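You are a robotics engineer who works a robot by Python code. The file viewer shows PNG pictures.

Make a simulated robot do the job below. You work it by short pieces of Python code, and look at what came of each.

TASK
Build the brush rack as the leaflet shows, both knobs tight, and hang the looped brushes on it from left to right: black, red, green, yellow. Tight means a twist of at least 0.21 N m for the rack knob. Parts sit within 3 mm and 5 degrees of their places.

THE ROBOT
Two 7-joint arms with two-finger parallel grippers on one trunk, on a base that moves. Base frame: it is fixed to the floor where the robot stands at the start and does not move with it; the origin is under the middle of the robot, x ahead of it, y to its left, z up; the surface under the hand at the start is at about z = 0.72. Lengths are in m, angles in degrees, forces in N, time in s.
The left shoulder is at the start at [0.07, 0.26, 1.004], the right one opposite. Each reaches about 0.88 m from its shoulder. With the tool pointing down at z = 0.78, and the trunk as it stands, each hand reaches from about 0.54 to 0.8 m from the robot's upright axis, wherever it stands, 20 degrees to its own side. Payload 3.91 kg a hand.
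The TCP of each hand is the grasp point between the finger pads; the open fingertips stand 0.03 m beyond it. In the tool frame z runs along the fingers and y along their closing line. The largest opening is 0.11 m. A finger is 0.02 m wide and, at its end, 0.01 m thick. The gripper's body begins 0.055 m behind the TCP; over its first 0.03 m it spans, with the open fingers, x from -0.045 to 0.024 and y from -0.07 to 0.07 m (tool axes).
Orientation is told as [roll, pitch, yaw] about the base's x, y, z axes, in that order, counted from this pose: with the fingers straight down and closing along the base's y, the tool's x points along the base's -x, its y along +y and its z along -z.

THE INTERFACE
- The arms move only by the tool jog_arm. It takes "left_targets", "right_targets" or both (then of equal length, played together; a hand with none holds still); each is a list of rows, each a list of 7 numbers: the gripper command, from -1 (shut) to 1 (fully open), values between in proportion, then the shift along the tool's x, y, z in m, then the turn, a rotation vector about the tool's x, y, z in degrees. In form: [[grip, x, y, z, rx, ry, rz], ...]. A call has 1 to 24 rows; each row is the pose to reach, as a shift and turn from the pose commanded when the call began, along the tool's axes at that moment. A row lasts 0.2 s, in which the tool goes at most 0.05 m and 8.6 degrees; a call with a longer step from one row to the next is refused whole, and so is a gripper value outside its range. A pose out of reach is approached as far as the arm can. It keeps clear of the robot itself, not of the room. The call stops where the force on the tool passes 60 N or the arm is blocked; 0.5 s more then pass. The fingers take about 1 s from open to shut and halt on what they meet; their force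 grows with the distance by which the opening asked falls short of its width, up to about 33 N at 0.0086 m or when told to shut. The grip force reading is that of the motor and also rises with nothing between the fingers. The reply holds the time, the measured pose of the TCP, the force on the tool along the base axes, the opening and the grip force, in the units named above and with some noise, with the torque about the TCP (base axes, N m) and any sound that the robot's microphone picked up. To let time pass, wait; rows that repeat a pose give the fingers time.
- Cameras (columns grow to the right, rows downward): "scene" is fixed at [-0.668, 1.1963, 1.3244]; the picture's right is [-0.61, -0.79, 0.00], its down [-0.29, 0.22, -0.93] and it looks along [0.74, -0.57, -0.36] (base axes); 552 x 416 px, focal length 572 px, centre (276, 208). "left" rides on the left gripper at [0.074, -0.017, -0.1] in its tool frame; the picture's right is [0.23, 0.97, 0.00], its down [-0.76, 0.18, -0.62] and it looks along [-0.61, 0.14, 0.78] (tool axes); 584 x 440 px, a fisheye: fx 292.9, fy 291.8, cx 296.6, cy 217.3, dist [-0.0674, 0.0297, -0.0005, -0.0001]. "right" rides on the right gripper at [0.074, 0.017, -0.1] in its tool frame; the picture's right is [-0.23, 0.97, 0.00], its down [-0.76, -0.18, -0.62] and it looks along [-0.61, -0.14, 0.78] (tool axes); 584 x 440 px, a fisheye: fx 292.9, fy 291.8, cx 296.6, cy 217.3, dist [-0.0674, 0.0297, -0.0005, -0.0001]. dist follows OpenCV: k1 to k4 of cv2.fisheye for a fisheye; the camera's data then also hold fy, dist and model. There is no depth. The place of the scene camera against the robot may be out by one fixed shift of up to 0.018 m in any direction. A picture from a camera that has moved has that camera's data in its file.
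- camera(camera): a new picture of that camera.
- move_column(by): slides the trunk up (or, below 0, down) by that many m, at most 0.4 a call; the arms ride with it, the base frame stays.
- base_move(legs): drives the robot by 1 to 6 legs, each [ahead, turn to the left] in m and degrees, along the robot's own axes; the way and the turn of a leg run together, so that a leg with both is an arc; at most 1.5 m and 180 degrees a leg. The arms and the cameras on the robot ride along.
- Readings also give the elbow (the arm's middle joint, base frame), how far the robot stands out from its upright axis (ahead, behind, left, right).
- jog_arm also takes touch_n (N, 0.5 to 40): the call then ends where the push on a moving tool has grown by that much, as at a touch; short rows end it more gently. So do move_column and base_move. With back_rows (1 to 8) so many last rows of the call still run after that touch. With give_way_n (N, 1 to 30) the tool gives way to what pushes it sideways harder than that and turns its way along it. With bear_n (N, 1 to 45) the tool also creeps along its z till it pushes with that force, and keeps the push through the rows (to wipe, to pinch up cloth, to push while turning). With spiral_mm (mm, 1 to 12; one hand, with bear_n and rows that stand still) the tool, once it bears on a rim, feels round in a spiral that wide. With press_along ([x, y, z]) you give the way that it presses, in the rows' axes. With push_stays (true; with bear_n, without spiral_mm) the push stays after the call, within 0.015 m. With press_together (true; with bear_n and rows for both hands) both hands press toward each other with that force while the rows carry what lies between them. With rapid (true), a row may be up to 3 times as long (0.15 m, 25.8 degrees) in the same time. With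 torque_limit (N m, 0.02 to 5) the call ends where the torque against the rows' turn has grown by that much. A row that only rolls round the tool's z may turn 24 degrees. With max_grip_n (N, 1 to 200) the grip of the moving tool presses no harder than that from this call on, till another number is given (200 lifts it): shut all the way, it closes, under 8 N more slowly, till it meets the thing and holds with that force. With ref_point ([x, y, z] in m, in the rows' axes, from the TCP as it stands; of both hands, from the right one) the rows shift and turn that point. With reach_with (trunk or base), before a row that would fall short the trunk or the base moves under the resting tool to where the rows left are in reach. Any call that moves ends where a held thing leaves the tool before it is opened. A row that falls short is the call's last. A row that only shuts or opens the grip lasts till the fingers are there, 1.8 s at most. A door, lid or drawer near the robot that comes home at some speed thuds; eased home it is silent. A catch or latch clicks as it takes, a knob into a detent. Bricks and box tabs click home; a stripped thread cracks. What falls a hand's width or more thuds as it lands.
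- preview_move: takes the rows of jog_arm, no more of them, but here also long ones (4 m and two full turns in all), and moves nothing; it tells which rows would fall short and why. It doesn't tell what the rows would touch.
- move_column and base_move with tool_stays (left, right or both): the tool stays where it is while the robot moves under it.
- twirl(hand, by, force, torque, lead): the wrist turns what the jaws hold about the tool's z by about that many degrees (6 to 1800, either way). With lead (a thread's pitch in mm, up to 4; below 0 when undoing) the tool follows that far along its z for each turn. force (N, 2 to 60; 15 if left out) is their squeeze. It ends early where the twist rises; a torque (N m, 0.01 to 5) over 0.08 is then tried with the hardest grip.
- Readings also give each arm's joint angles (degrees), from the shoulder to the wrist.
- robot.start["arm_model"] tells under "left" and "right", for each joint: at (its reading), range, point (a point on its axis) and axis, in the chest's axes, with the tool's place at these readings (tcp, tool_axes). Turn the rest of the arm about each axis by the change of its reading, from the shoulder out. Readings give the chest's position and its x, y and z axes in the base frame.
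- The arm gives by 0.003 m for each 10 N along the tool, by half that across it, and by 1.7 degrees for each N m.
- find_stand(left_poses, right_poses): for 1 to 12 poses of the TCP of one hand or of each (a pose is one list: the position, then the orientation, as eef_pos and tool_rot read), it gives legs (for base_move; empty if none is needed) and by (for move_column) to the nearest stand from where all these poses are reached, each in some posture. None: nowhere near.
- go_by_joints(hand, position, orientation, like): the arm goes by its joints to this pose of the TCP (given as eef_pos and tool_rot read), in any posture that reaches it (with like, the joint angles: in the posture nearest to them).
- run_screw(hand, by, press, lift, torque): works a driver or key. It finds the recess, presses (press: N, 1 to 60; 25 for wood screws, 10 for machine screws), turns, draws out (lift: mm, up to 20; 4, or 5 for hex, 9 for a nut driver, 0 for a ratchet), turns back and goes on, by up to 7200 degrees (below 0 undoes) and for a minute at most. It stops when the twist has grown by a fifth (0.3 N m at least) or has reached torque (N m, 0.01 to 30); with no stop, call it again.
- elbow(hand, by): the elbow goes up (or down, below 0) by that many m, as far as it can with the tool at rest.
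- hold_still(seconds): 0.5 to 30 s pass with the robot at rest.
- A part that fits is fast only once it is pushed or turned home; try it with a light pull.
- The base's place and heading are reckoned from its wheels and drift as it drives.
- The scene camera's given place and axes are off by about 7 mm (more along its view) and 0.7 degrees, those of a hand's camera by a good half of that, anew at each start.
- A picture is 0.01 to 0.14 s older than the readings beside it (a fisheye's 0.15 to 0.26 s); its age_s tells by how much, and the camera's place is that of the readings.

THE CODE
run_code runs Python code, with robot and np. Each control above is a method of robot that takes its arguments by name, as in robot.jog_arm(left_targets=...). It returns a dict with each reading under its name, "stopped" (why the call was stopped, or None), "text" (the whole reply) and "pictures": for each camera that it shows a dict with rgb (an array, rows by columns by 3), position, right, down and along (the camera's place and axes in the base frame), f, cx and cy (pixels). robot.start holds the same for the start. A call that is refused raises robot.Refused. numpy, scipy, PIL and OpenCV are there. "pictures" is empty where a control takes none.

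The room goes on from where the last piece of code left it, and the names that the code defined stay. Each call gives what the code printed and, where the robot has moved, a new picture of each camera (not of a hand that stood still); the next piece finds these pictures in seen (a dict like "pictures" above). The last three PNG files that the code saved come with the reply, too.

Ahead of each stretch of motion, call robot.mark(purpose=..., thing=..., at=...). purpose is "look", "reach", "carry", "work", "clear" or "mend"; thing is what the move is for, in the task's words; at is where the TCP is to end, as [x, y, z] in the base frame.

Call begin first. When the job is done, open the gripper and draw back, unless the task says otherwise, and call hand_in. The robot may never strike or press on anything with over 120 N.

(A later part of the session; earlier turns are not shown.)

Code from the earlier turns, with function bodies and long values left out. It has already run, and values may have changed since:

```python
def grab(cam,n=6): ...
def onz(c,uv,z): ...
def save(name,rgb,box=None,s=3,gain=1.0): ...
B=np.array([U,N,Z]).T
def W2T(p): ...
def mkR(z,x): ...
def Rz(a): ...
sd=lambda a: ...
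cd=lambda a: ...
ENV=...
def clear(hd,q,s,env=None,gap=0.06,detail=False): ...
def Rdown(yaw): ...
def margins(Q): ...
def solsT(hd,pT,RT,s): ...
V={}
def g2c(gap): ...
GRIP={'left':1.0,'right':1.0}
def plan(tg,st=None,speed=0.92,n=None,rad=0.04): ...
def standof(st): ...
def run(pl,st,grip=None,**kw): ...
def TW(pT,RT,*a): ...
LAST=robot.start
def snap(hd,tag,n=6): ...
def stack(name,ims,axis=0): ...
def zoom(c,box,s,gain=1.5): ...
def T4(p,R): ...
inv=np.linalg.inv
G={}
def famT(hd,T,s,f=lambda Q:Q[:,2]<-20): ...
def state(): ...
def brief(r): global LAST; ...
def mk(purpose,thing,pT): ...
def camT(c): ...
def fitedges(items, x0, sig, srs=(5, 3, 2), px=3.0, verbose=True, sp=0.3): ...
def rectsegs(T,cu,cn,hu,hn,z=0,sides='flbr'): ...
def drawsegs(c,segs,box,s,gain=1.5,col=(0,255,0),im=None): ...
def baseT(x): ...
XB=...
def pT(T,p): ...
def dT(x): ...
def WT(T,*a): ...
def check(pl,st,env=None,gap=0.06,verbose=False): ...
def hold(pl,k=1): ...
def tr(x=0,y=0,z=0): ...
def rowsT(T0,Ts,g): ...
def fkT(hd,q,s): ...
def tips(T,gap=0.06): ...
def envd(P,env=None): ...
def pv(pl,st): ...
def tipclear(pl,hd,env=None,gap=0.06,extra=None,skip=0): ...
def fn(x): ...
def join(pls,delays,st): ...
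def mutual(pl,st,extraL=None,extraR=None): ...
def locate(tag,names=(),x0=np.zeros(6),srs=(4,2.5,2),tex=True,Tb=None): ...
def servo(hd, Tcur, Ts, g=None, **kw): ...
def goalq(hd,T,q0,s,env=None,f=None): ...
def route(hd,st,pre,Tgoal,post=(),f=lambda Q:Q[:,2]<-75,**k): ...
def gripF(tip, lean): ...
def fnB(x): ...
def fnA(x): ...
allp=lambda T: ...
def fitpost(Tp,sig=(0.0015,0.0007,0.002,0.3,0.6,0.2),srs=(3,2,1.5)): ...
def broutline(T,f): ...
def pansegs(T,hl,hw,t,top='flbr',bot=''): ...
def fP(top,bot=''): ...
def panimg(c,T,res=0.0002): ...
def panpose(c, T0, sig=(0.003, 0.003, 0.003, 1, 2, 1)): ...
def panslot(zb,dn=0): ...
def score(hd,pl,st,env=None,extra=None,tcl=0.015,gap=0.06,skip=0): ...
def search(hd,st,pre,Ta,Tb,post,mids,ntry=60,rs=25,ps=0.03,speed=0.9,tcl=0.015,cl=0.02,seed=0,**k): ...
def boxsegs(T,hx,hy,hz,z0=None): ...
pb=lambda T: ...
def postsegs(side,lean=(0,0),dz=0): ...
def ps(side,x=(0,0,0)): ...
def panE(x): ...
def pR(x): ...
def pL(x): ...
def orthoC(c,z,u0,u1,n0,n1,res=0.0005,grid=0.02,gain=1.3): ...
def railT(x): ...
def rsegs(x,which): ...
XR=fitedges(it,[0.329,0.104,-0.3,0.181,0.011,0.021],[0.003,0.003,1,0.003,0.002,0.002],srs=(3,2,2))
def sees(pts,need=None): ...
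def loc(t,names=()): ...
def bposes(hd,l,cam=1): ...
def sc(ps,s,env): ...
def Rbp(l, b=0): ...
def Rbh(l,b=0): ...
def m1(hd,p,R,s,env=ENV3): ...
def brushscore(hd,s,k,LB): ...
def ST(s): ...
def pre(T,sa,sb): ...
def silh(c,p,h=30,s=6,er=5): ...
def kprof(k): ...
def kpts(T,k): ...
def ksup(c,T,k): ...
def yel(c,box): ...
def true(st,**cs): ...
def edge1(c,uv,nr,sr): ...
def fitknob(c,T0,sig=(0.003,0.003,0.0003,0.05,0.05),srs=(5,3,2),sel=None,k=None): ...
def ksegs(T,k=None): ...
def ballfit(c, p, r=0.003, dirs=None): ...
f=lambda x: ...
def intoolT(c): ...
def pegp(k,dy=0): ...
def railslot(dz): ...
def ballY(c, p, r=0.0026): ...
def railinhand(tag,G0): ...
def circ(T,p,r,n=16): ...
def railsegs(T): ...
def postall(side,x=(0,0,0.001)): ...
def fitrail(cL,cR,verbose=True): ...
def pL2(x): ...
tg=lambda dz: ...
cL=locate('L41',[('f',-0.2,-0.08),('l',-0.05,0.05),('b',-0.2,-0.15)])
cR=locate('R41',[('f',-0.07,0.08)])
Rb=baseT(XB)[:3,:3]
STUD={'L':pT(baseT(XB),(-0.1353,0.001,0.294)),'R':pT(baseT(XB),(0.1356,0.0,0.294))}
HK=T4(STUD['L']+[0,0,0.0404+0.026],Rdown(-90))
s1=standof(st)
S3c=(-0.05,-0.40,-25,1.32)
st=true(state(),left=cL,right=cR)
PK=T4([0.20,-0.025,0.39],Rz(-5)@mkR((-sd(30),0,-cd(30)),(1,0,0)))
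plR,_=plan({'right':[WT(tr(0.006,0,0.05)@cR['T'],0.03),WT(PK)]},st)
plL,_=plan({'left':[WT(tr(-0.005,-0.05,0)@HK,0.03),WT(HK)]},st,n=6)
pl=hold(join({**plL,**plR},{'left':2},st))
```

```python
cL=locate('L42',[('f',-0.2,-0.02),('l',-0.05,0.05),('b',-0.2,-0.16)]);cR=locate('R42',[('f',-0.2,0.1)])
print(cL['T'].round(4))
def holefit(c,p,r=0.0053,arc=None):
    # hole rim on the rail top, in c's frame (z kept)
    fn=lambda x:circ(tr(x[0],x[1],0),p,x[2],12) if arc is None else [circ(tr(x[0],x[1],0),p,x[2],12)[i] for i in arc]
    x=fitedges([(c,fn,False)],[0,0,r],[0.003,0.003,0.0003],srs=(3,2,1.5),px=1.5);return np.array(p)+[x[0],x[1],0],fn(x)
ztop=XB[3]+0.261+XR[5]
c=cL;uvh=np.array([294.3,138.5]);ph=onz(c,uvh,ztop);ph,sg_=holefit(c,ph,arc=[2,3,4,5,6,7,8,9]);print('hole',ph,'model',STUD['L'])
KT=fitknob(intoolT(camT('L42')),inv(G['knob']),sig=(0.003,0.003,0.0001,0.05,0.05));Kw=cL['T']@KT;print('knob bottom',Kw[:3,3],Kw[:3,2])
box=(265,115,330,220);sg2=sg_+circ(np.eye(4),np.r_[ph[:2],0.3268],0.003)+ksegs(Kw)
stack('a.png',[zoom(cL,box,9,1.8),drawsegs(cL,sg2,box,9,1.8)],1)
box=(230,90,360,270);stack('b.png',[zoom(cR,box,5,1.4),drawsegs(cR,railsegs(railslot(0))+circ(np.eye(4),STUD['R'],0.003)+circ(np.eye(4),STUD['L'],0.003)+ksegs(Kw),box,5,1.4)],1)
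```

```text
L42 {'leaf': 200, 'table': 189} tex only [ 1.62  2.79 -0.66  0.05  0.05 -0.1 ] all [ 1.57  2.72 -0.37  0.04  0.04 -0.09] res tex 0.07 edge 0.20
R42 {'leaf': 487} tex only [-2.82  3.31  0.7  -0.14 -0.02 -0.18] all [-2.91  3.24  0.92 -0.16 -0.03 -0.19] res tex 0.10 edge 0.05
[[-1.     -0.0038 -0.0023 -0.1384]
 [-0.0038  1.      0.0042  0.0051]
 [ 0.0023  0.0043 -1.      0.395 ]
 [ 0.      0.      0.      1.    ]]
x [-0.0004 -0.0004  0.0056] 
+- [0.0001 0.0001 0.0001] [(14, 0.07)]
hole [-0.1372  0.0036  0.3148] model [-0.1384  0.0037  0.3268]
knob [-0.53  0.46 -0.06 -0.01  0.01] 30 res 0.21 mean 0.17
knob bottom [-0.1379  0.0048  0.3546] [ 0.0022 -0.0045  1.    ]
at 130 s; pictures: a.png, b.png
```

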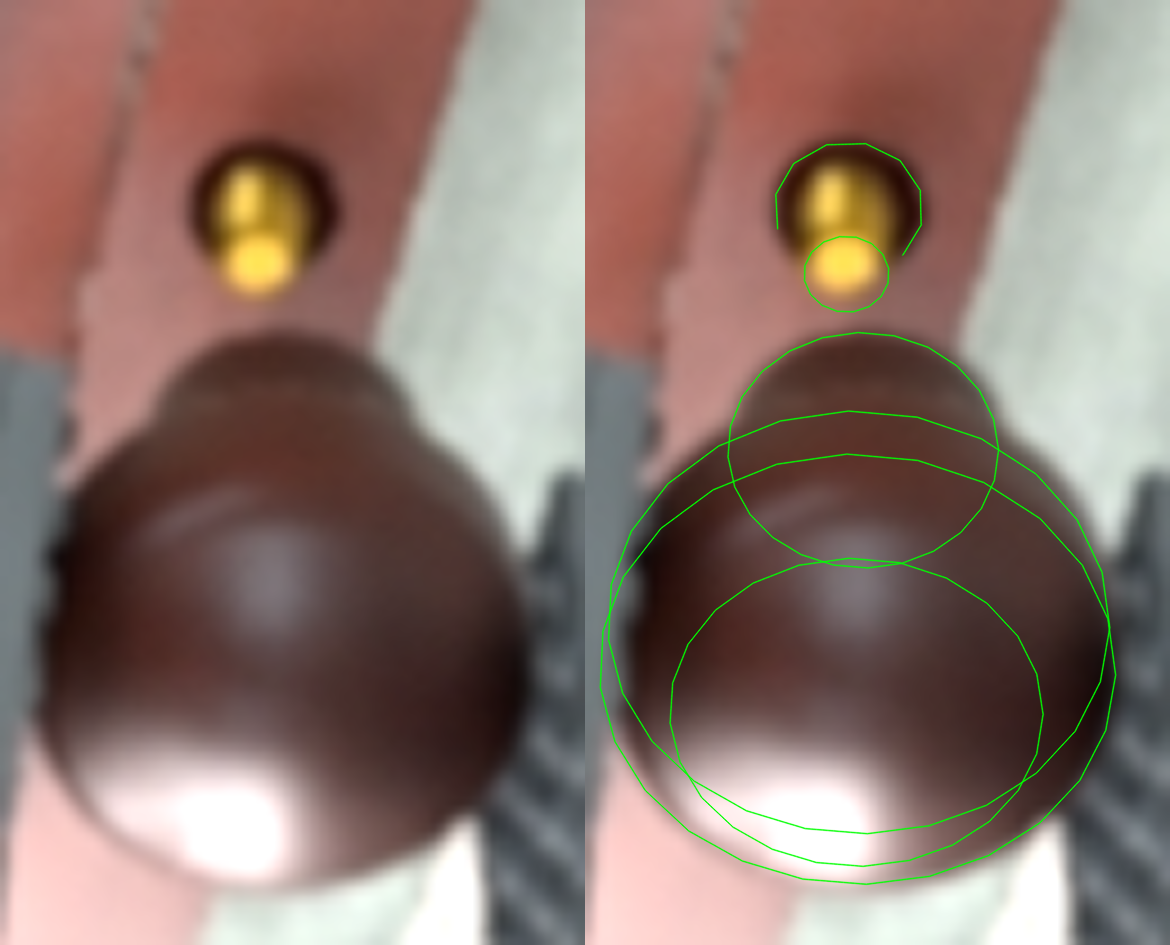

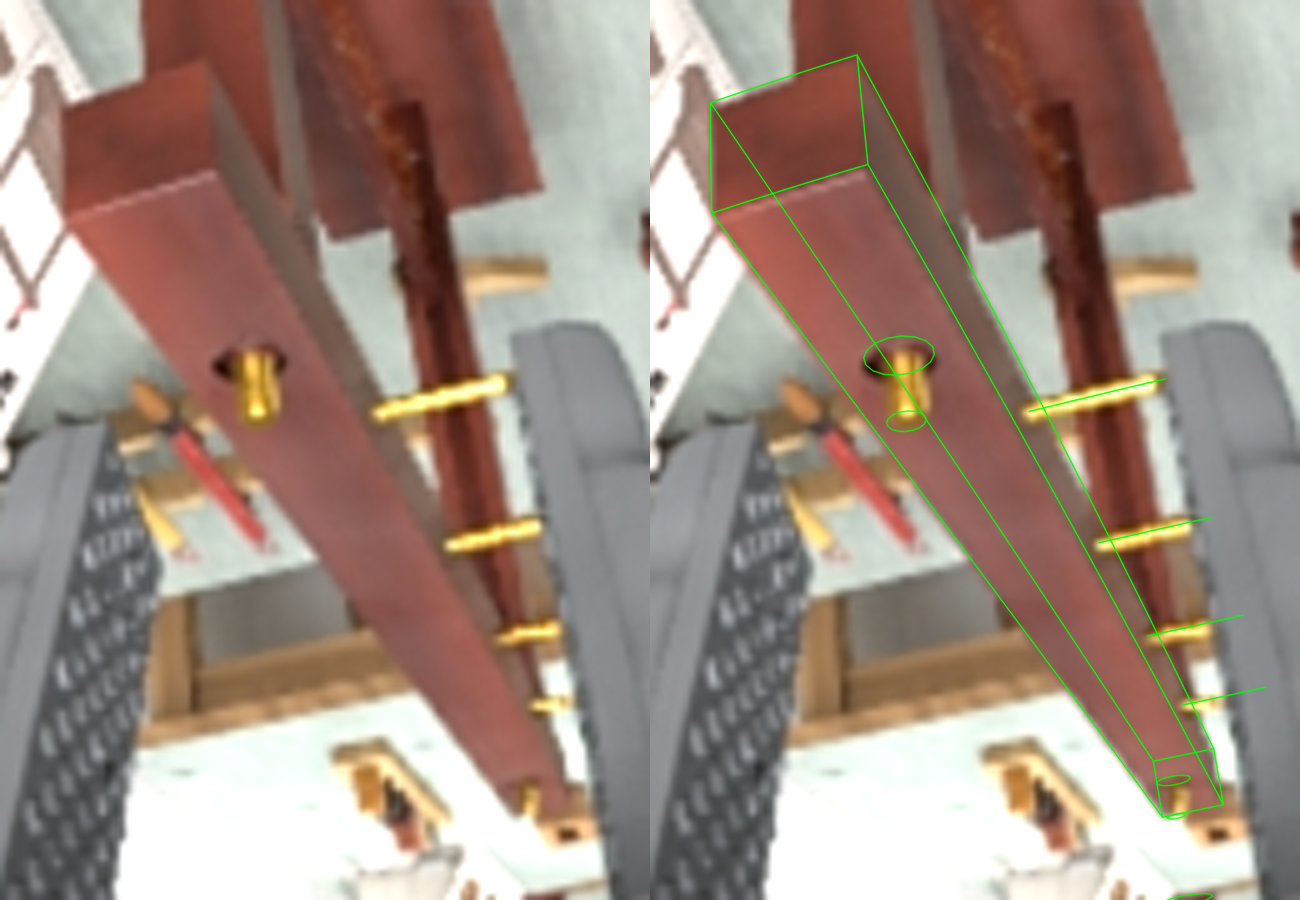

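```python
Tc=cL['T'];Gk=inv(KT);stud=np.array([-0.1378,0.0035])
tk=lambda z:T4([*stud,z],Rz(np.degrees(np.arctan2(Kw[1,0],Kw[0,0]))))@Gk
zs=[0.350,0.345,0.340,0.335,0.331,0.329]+list(np.arange(0.3275,0.3135,-0.00125));Ts=[tk(z) for z in zs]
t_=robot.preview_move(left_targets=rowsT(Tc,Ts,-1))['text'];print(t_,len(Ts))
mk('carry','rack knob',tk(0.322)[:3,3]);z42=LAST['left_eef_pos'][2]
if t_.strip()=='every row is in reach':r=servo('left',Tc,Ts,touch_n=4)
snap('left','L43');snap('right','R43');cL=locate('L43',[('f',-0.2,-0.02),('l',-0.05,0.05),('b',-0.2,-0.16)]);cR=locate('R43',[('f',-0.2,0.1)])
KT2=fitknob(intoolT(camT('L43')),KT,sig=(0.003,0.003,0.0001,0.05,0.05));Kw=cL['T']@KT2;print('knob bottom',Kw[:3,3],'by reading',0.3546+LAST['left_eef_pos'][2]-z42)
S8=grab('scene',10);save('b.png',S8['rgb'],(305,85,365,155),12,1.6);save('a.png',V['L43']['rgb'],(220,70,380,240),6,1.8)
```

```text
every row is in reach 18
t=131.9 stopped=stopped in row 9 (left hand): the force on the tool changed by as much as was asked; the commanded pose now lies on the row's line, as far along as the tool got
  L T[-0.1365  0.0046  0.3675] gap 0.0262 gf 33.2 F[-0.6 -0.1  1. ] M[ 0.03 -0.01  0.  ] q[ 128.   -1. -119.   80.  -68.   42.   70.]
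  R T[ 0.198  -0.0193  0.3899] gap 0.0404 gf 0.1 F[-0.1  0.2  0.1] M[-0.    0.03  0.01] q[ 133.   58. -112.  116.  -61.   34.   84.] 
  chest z 1.161 []
L43 {'leaf': 192, 'table': 186} tex only [ 0.33  2.35 -0.69  0.01 -0.02 -0.03] all [ 0.29  2.13 -0.43  0.01 -0.05  0.  ] res tex 0.07 edge 0.20
R43 {'leaf': 492} tex only [-2.63  3.43  0.79 -0.13  0.01 -0.17] all [-2.69  3.39  0.97 -0.14 -0.   -0.18] res tex 0.09 edge 0.06
knob [-0.06  0.04 -0.05 -0.    0.01] 28 res 0.25 mean 0.19
knob bottom [-0.1361  0.0017  0.3274] by reading 0.3272999999999999
at 132 s; pictures: scene, left, b.png, a.png
```

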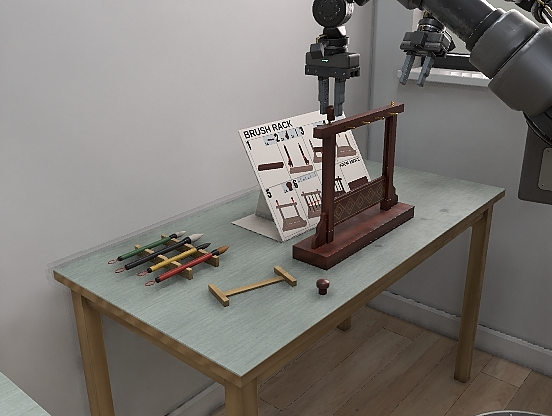

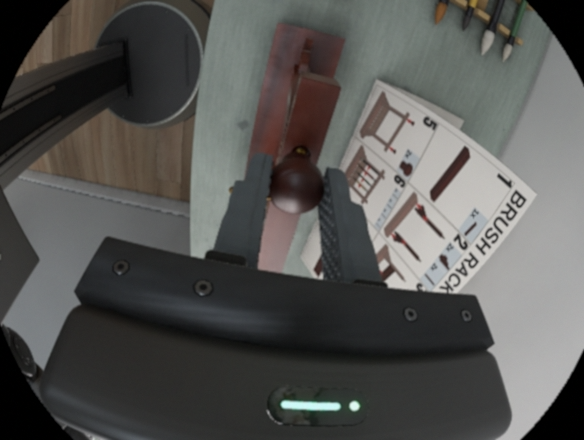

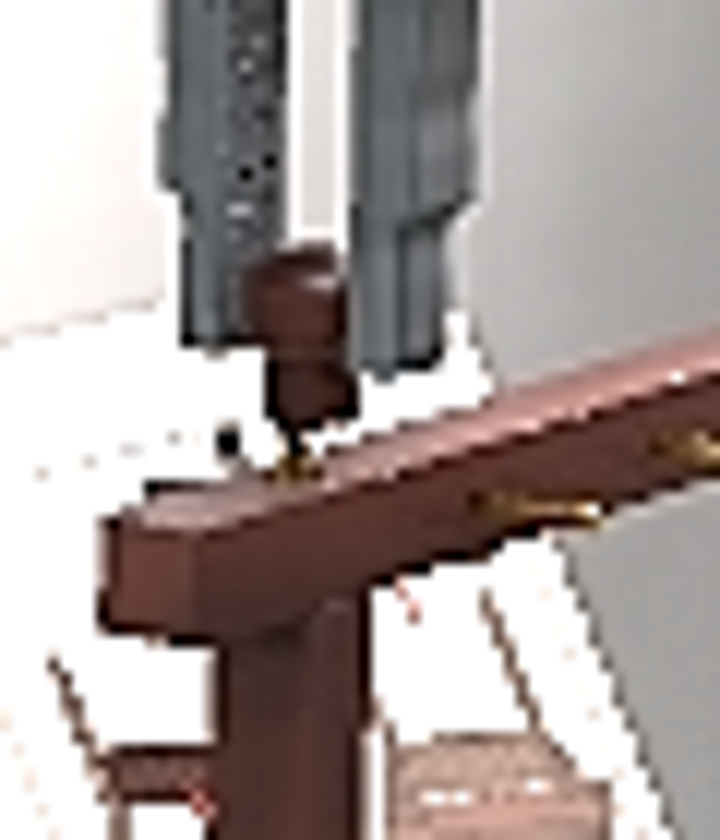

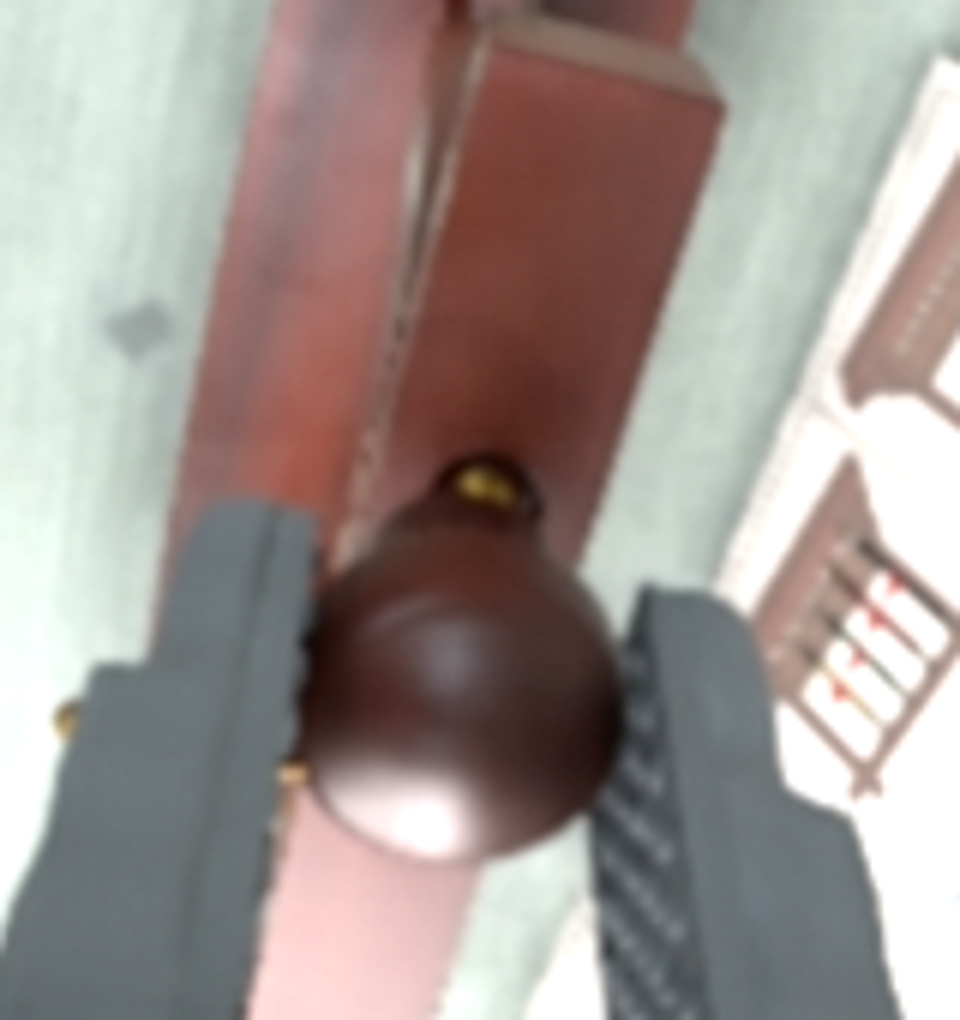

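```python
ztop=0.3156
ph,sg_=holefit(cL,np.array([-0.1375,0.0035,ztop]),arc=[3,4,5,6,7]);print('hole',ph)
d=np.r_[ph[:2]+[-0.0002,-0.0001],0]-np.r_[Kw[:2,3],0];print('shift',d*1e3)
box=(275,135,325,185);stack('a.png',[drawsegs(cL,sg_+ksegs(Kw),box,14,2.2)])
```

```text
x [0.0006 0.0013 0.0053] 
+- [0.0003 0.0001 0.0002] [(9, 0.1)]
hole [-0.1369  0.0048  0.3156]
shift [-1.0221  3.0303  0.    ]
at 132 s; pictures: a.png
```

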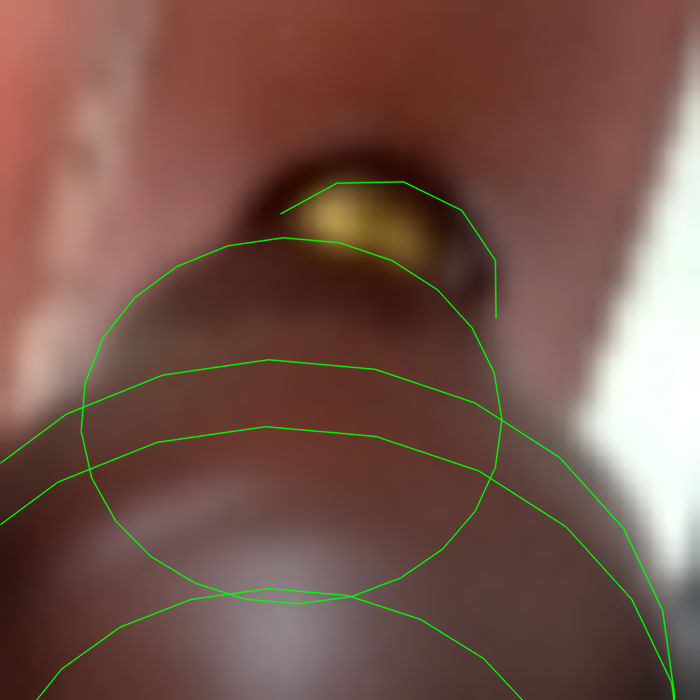

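```python
Tc=cL['T'];T1=tr(-0.0015,0.0018,0)@Tc
Ts=[tr(0,0,0.0004)@T1,tr(0,0,0.0002)@T1]+[tr(0,0,-d)@T1 for d in np.arange(1,12)*0.001]
mk('carry','rack knob',tk(0.322)[:3,3])
r=servo('left',Tc,Ts,touch_n=4)
def knobview(tag):
    global cL,Kw
    snap('left',tag);cL=locate(tag,[('f',-0.2,-0.02),('l',-0.05,0.05),('b',-0.2,-0.16)])
    KT2=fitknob(intoolT(camT(tag)),KT,sig=(0.003,0.003,0.0001,0.05,0.05));Kw=cL['T']@KT2;print('knob bottom',Kw[:3,3],'by reading',0.3546+LAST['left_eef_pos'][2]-z42)
    S8=grab('scene',10);save('b.png',S8['rgb'],(305,85,365,155),12,1.6);box=(265,125,330,220)
    stack('a.png',[zoom(cL,box,9,2.2),drawsegs(cL,circ(np.eye(4),(-0.1377,0.0037,ztop),0.0057)+ksegs(Kw),box,9,2.2)],1)
knobview('L44')
```

```text
t=134.5 stopped=stopped in row 11 (left hand): the force on the tool changed by as much as was asked; the commanded pose now lies on the row's line, as far along as the tool got
  L T[-0.1381  0.0066  0.3609] gap 0.0262 gf 33.1 F[-0.8 -0.8 -0.2] M[-0.03  0.03  0.  ] q[ 127.   -1. -119.   80.  -67.   42.   70.]
  R T[ 0.1978 -0.0193  0.39  ] gap 0.0404 gf 0.0 F[-0.7 -0.3 -0.1] M[-0.02 -0.01 -0.03] q[ 133.   58. -112.  116.  -61.   34.   84.] 
  chest z 1.162 []
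L44 {'leaf': 185, 'table': 179} tex only [ 1.43  1.67  0.23  0.08 -0.1  -0.14] all [ 1.45  1.6   0.47  0.07 -0.11 -0.11] res tex 0.08 edge 0.14
knob [ 0.26  0.02 -0.01 -0.01 -0.  ] 30 res 0.27 mean 0.06
knob bottom [-0.1383  0.0037  0.3207] by reading 0.3207
at 134 s; pictures: scene, left, b.png, a.png
```

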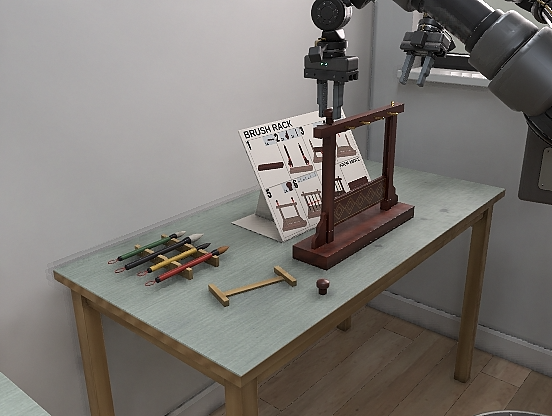

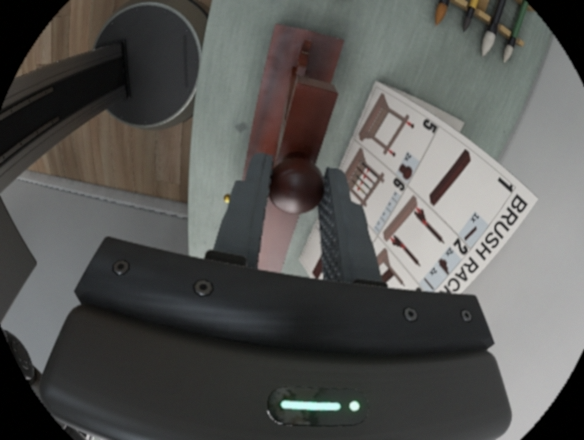

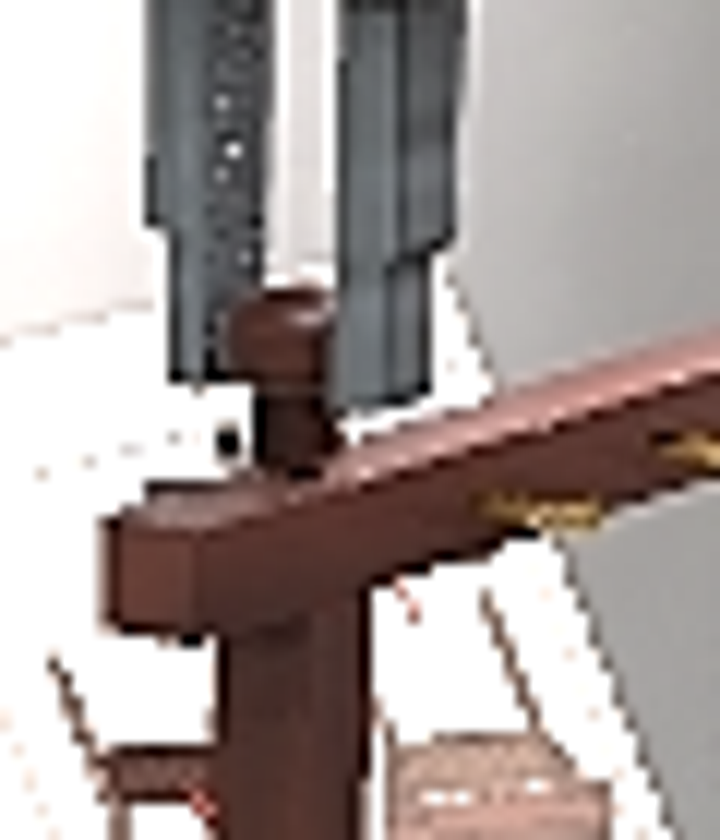

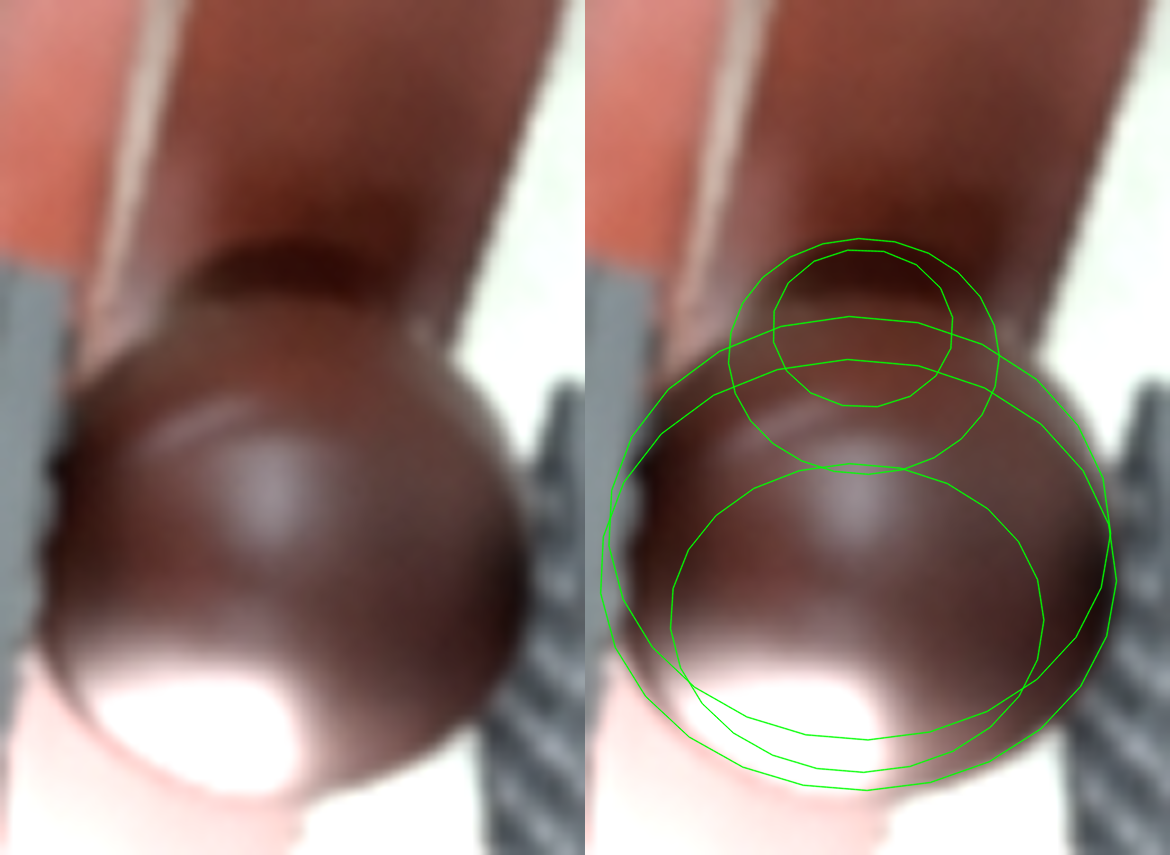

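```python
mk('work','rack knob',tk(0.3157)[:3,3])
r=robot.twirl(hand='left',by=1800,force=15,torque=0.28,lead=1.0);brief(r);print(r['text'])
snap('left','L45');snap('right','R45');S8=grab('scene',10);save('b.png',S8['rgb'],(305,85,365,155),12,1.6);save('a.png',V['L45']['rgb'],s=2,gain=1.5)
```

```text
t=193.8 stopped=None
  L T[-0.1383  0.0055  0.3576] gap 0.0413 gf 0.0 F[0.3 0.4 1. ] M[ 0.01 -0.03  0.  ] q[ 132.   -4. -131.   84.  -52.   47. -162.]
  R T[ 0.1978 -0.0192  0.39  ] gap 0.0404 gf 0.0 F[ 0.4 -0.1  1.2] M[-0.01  0.01 -0.01] q[ 133.   58. -112.  116.  -61.   34.   84.] 
  chest z 1.162 ['fingers rolled: 1140.0', 'strokes: 7']
clock: 193.8
left_eef_pos: [0.2502, 0.3639, 1.0776]
left_tool_rot: [0.7, 0.0, 42.6]
left_contact_force: [0.5, -0.2, 1.0]
left_mean force: [-0.04, -0.3, 0.03]
left_wrist_torque: [-0.03, -0.02, 0.0]
left_finger_gap: 0.0413
left_grasp_force: 0.0
left_joint angles: [132.3, -3.9, -130.6, 83.5, -51.7, 46.9, -162.2]
left_elbow: [0.0128, 0.4488, 1.3995]
right_eef_pos: [0.3013, 0.0307, 1.11]
right_tool_rot: [0.3, -30.0, 97.9]
right_contact_force: [0.0, -0.4, 1.2]
right_mean force: [0.02, 0.11, -0.2]
right_wrist_torque: [0.01, 0.01, -0.01]
right_finger_gap: 0.0404
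right_grasp_force: 0.0
right_joint angles: [132.8, 58.3, -112.5, 116.3, -61.1, 33.6, 84.1]
right_elbow: [0.196, -0.3152, 1.3054]
trunk travel left (down, up): [-0.671, 0.269]
robot x, y, heading: [-0.2455, 0.1167, 22.5]
stands out: [0.598, 0.284, 0.324, 0.644]
chest position: [-0.2423, 0.1179, 1.1619]
chest axes: [[0.9241, 0.3822, -0.0002], [-0.3822, 0.9241, 0.0002], [0.0002, -0.0001, 1.0]]
fingers rolled: 1140.0
strokes: 7
at 194 s; pictures: scene, left, b.png, a.png
```

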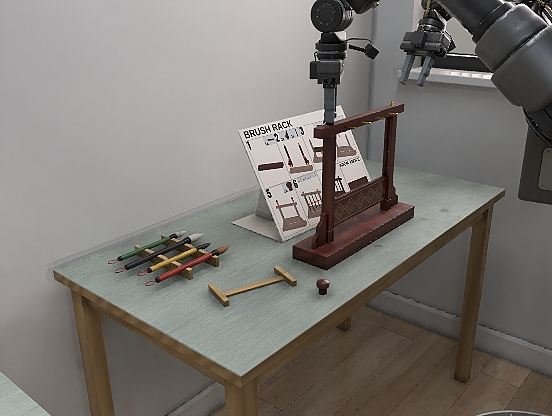

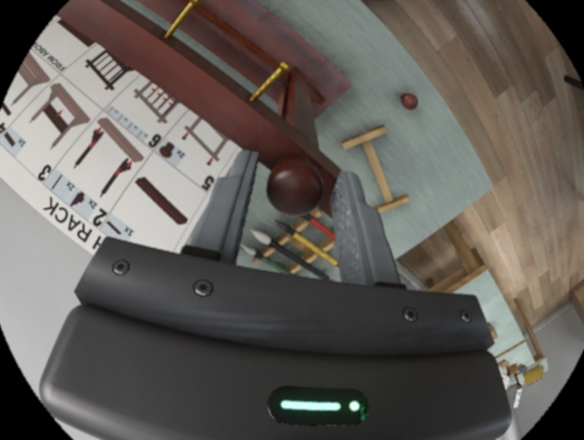

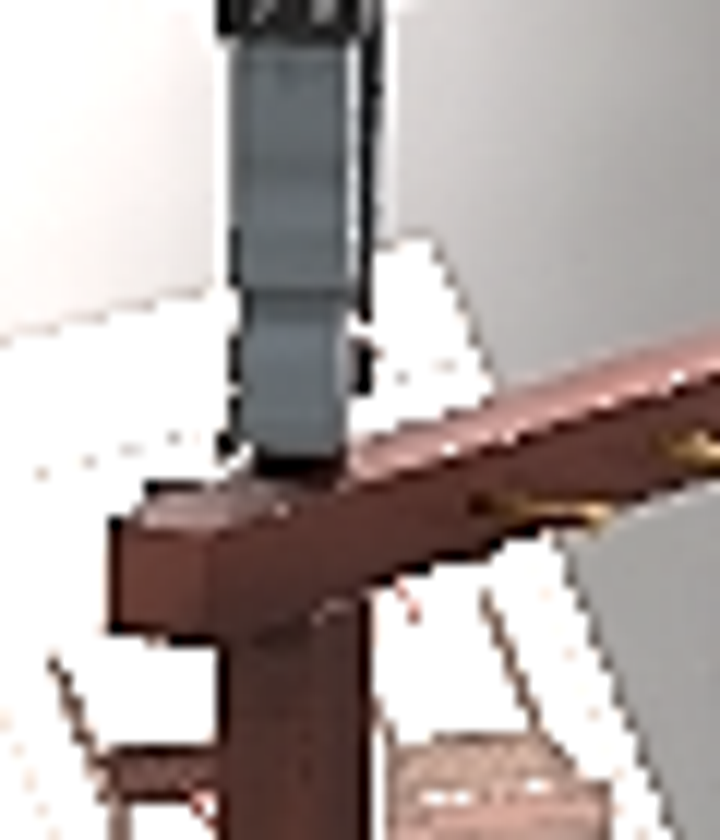

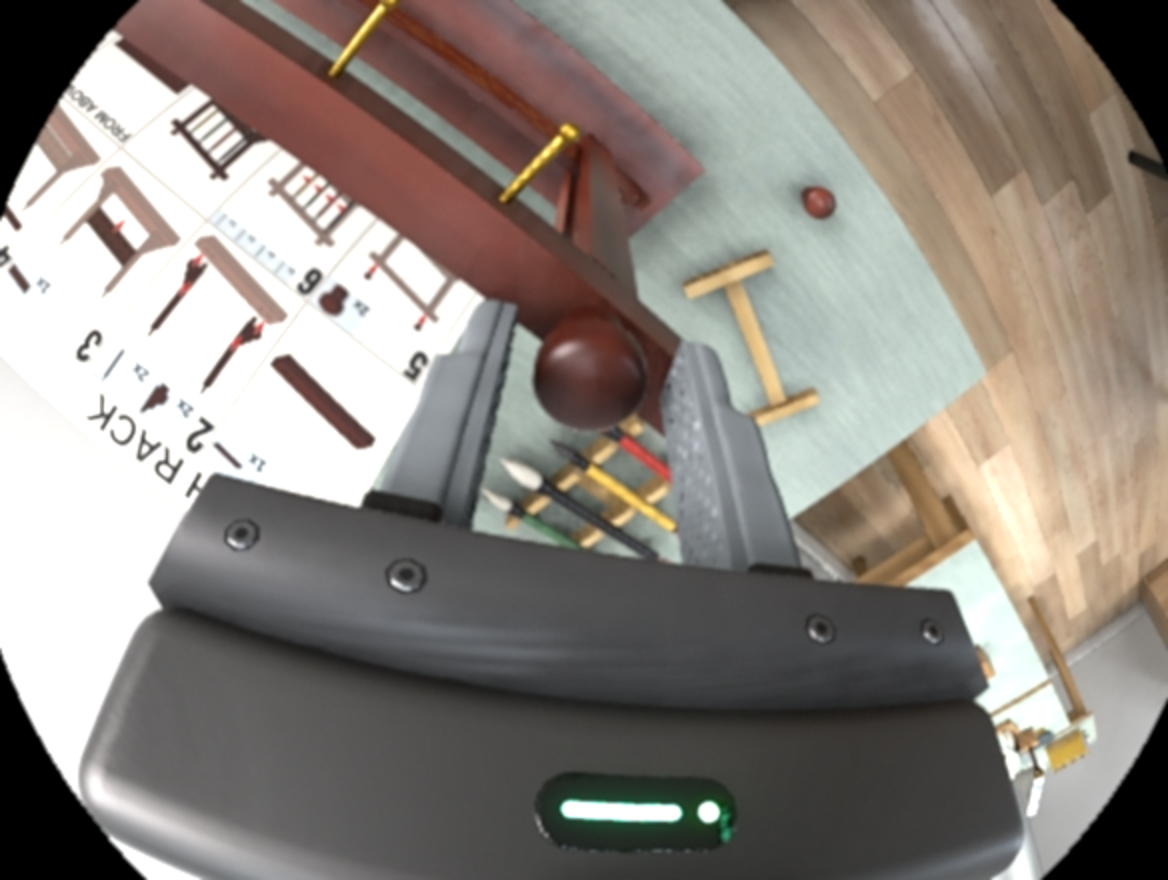

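```python
cL=locate('L45');cR=locate('R45',[]);print(cL['T'].round(4))
Kw=fitknob(cL,tr(-0.138,0.0036,0.3175),sig=(0.0008,0.0008,0.003,0.05,0.05));print(Kw[:3,3])
box=(150,0,400,240);stack('a.png',[drawsegs(cL,railsegs(railslot(0.0008))+ksegs(Kw)+rectsegs(baseT(XB),0,0,XB[4],XB[5]),box,4,1.8)])
box=(300,215,370,285);stack('b.png',[zoom(cR,box,10,1.2),drawsegs(cR,ksegs(tr(-0.138,0.0036,0.3157)),box,10,1.2)],1)
```

```text
L45 {'leaf': 267, 'table': 75} tex only [-1.07  4.33 -0.77  0.12  0.03  0.03] all [-1.07  4.33 -0.77  0.12  0.03  0.03] res tex 0.07 edge -1.00
R45 {'leaf': 494} tex only [-2.77  3.58  0.59 -0.14 -0.   -0.16] all [-2.77  3.58  0.59 -0.14 -0.   -0.16] res tex 0.10 edge -1.00
[[ 0.4964 -0.868  -0.0101 -0.1379]
 [-0.8681 -0.4963 -0.0098  0.001 ]
 [ 0.0034  0.0136 -0.9999  0.358 ]
 [ 0.      0.      0.      1.    ]]
knob [-0.52 -0.97 -1.27  0.   -0.01] 40 res 0.22 mean -0.01
[-0.1385  0.0026  0.3162]
at 194 s; pictures: a.png, b.png
```

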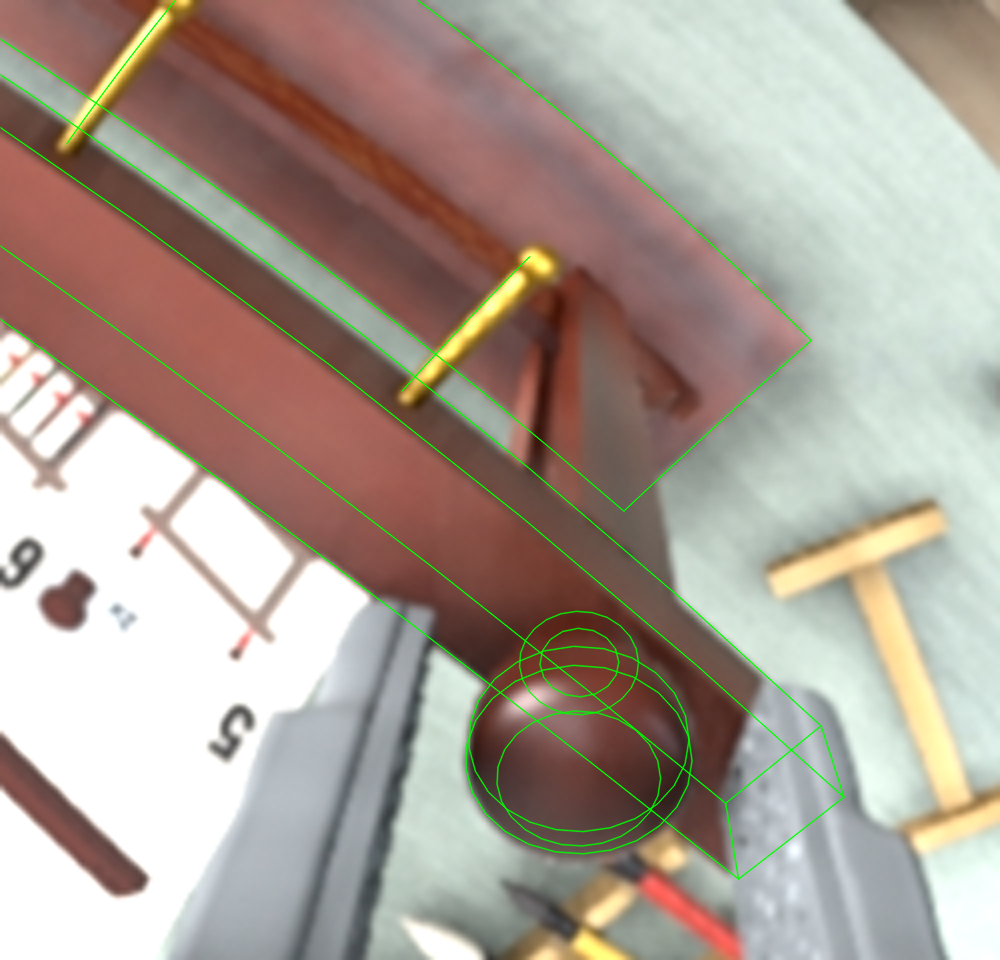

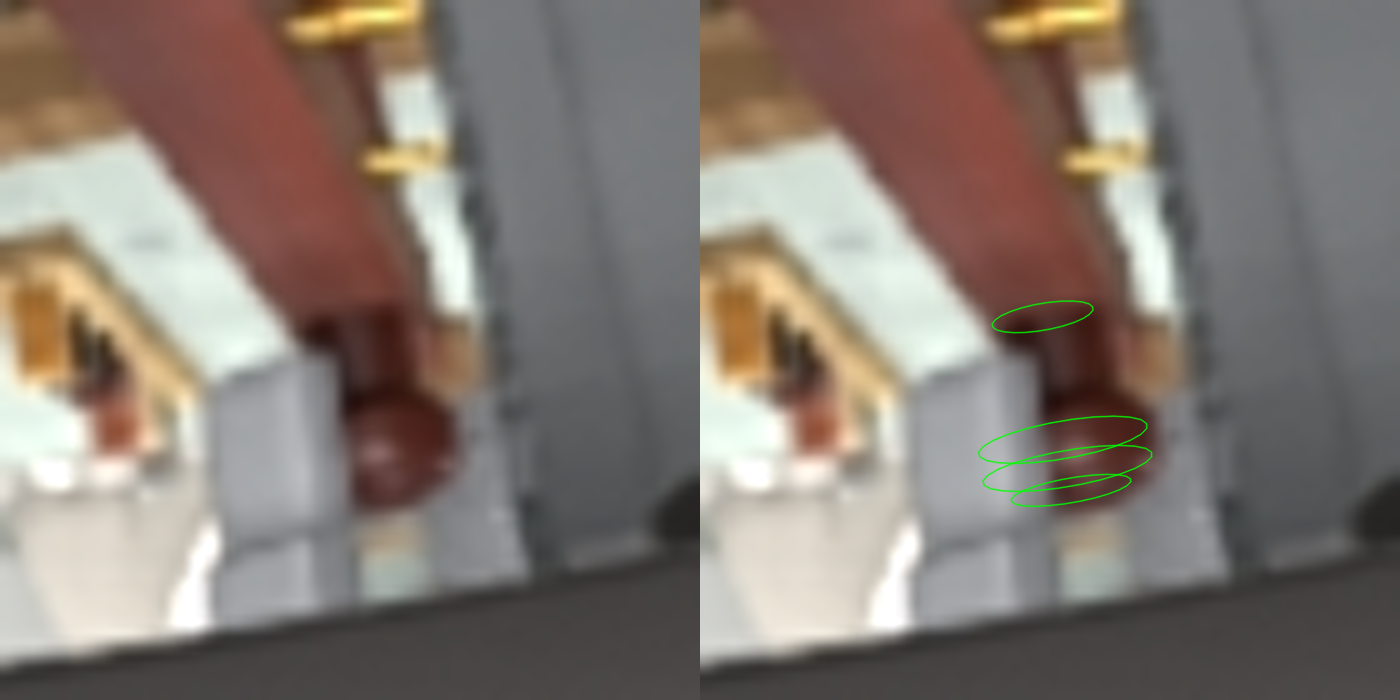

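```python
mk('work','rack knob',tk(0.3157)[:3,3])
r=robot.twirl(hand='left',by=1080,force=15,torque=0.28,lead=1.0);brief(r)
snap('left','L46');snap('right','R46');S8=grab('scene',10);save('b.png',S8['rgb'],(305,85,365,155),12,1.6);save('a.png',V['L46']['rgb'],s=2,gain=1.5)
```

```text
t=240.7 stopped=the twist at the wrist rose to the torque asked for
  L T[-0.1395  0.0053  0.3557] gap 0.0413 gf 0.1 F[-0.2  0.  -0.5] M[-0.03  0.04  0.02] q[ 121.   -0. -110.   76.  -80.   35.  -39.]
  R T[ 0.1978 -0.0192  0.39  ] gap 0.0404 gf 0.0 F[-0.8  0.1  0.1] M[-0.   -0.01  0.  ] q[ 133.   58. -112.  116.  -61.   34.   84.] 
  chest z 1.162 ['fingers rolled: 403.0', 'strokes: 5', 'stopped: the twist at the wrist rose to the torque asked for']
at 241 s; pictures: scene, left, b.png, a.png
```

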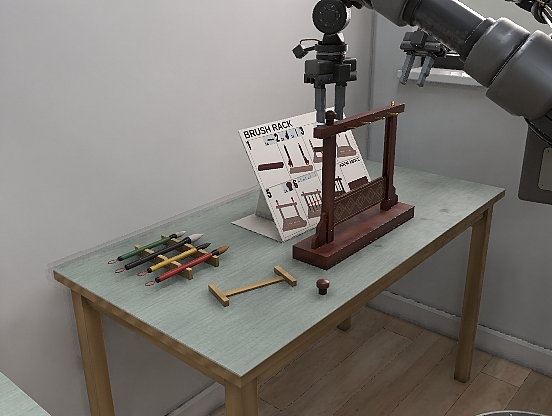

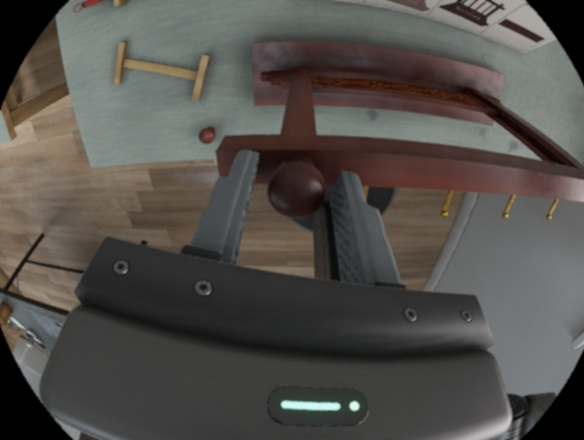

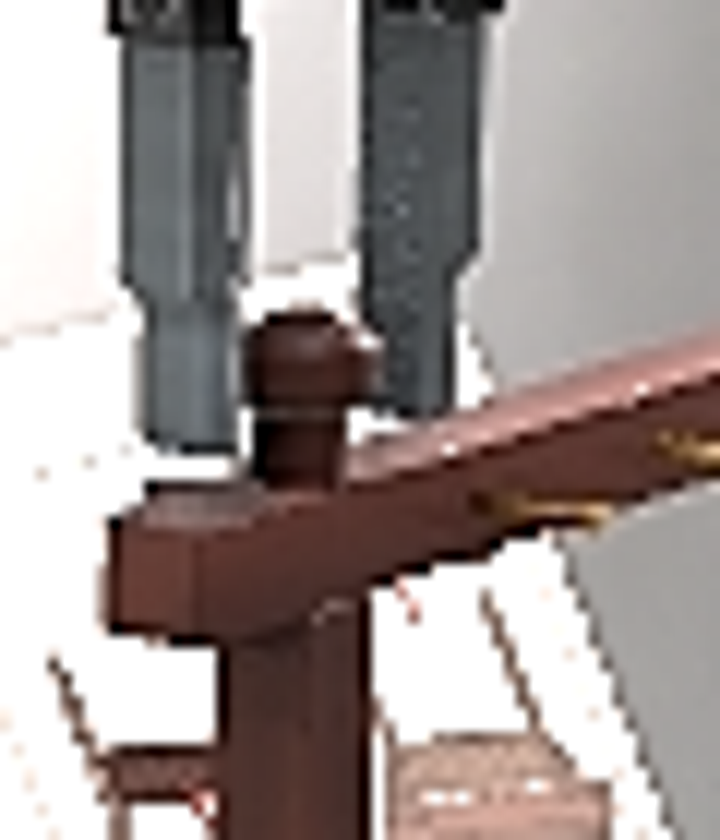

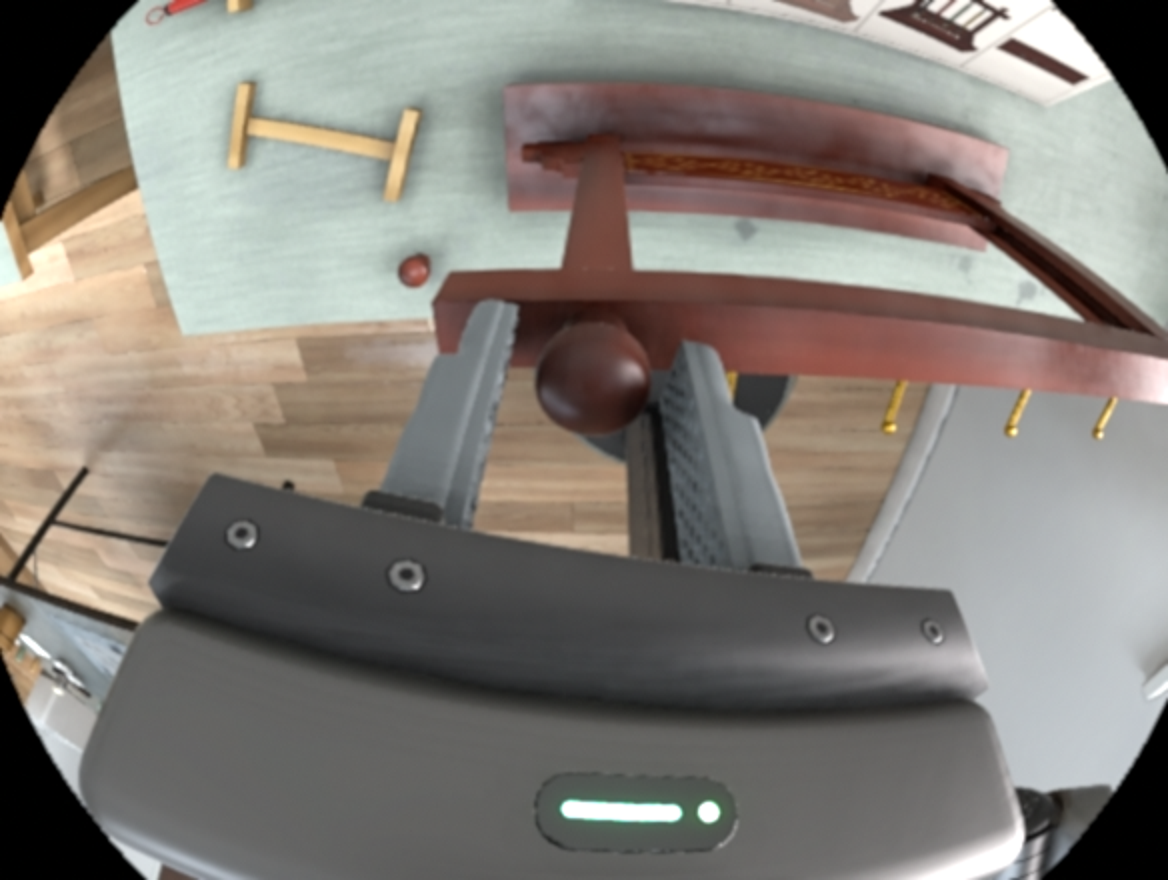

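```python
cL=locate('L46',[('b',-0.2,0.2),('l',-0.05,0.05),('f',-0.2,0.1)]);print(cL['T'].round(4))
Kw=fitknob(cL,tr(-0.138,0.0036,0.3157),sig=(0.0008,0.0008,0.003,0.05,0.05));print(Kw[:3,3])
ENV['knobL']=((-0.138,0.0036,0.331),(0.014,0.014,0.016),None);ENV.pop('knob1',None);ENV['rest']=((-0.373,0.03,0.008),(0.075,0.045,0.008),None)
st=true(state(),left=cL);K1f=np.array([-0.2956,-0.0988]);GK=T4([*K1f,0.0405],Rdown(-100))
wp=[WT(tr(-0.003,0,0.04)@cL['T'],0.025),TW((-0.25,-0.06,0.37),Rdown(-158),0.1),WT(tr(0,0,0.08)@GK@dT([0,0,0,0,0,6]),0.06),WT(GK)]
pl,_=plan({'left':wp},st);pl=hold(pl);check(pl,st,gap=0.05);tipclear(pl,'left',gap=0.05,skip=1)
print([round(envd(tips(T4(W2T(P_),B.T@R_),0.05))[0],3) for P_,R_ in zip(*pl['left'])])
if pv(pl,st):
    n=len(pl['left'][0]);mk('reach','second rack knob',GK[:3,3]);r=run(pl,st,grip={'left':np.interp(np.arange(n),[0,5],[g2c(0.042),g2c(0.052)])})
    snap('left','L47');save('a.png',V['L47']['rgb'],s=2,gain=1.5)
```

```text
L46 {'leaf': 31, 'table': 142} tex only [-0.79  0.58 -0.23 -0.07  0.01 -0.07] all [-1.13  0.46 -0.18 -0.04 -0.02 -0.07] res tex 0.10 edge 0.22
[[ 0.234   0.9722 -0.0132 -0.1378]
 [ 0.9721 -0.2341 -0.013   0.0047]
 [-0.0158 -0.0098 -0.9998  0.3548]
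 [ 0.      0.      0.      1.    ]]
knob [-0.18 -0.58 -0.22  0.    0.01] 33 res 0.23 mean 0.02
[-0.1382  0.003   0.3155]
left rows 17 min margin 4 max step 10 clear 0.056 rail/25 row 8 bad [] end q [  89.   27. -120.  105.  -61.   -8.   57.]
  tips 0.010 knobL row 2
[np.float64(0.012), np.float64(0.015), np.float64(0.01), np.float64(0.019), np.float64(0.034), np.float64(0.039), np.float64(0.054), np.float64(0.067), np.float64(0.079), np.float64(0.101), np.float64(0.107), np.float64(0.1), np.float64(0.095), np.float64(0.056), np.float64(0.026), np.float64(0.011), np.float64(0.011)]
preview: every row is in reach
t=244.4 stopped=None
  L T[-0.2961 -0.0965  0.0394] gap 0.0518 gf 0.0 F[-0.9  0.7  0. ] M[-0.02  0.    0.01] q[  92.   26. -123.  105.  -58.   -6.   57.]
  R T[ 0.1979 -0.0192  0.39  ] gap 0.0404 gf 0.0 F[-0.6 -0.7 -0.5] M[-0.    0.03 -0.02] q[ 133.   58. -112.  116.  -61.   34.   84.] 
  chest z 1.159 []
at 244 s; pictures: scene, left, a.png
```

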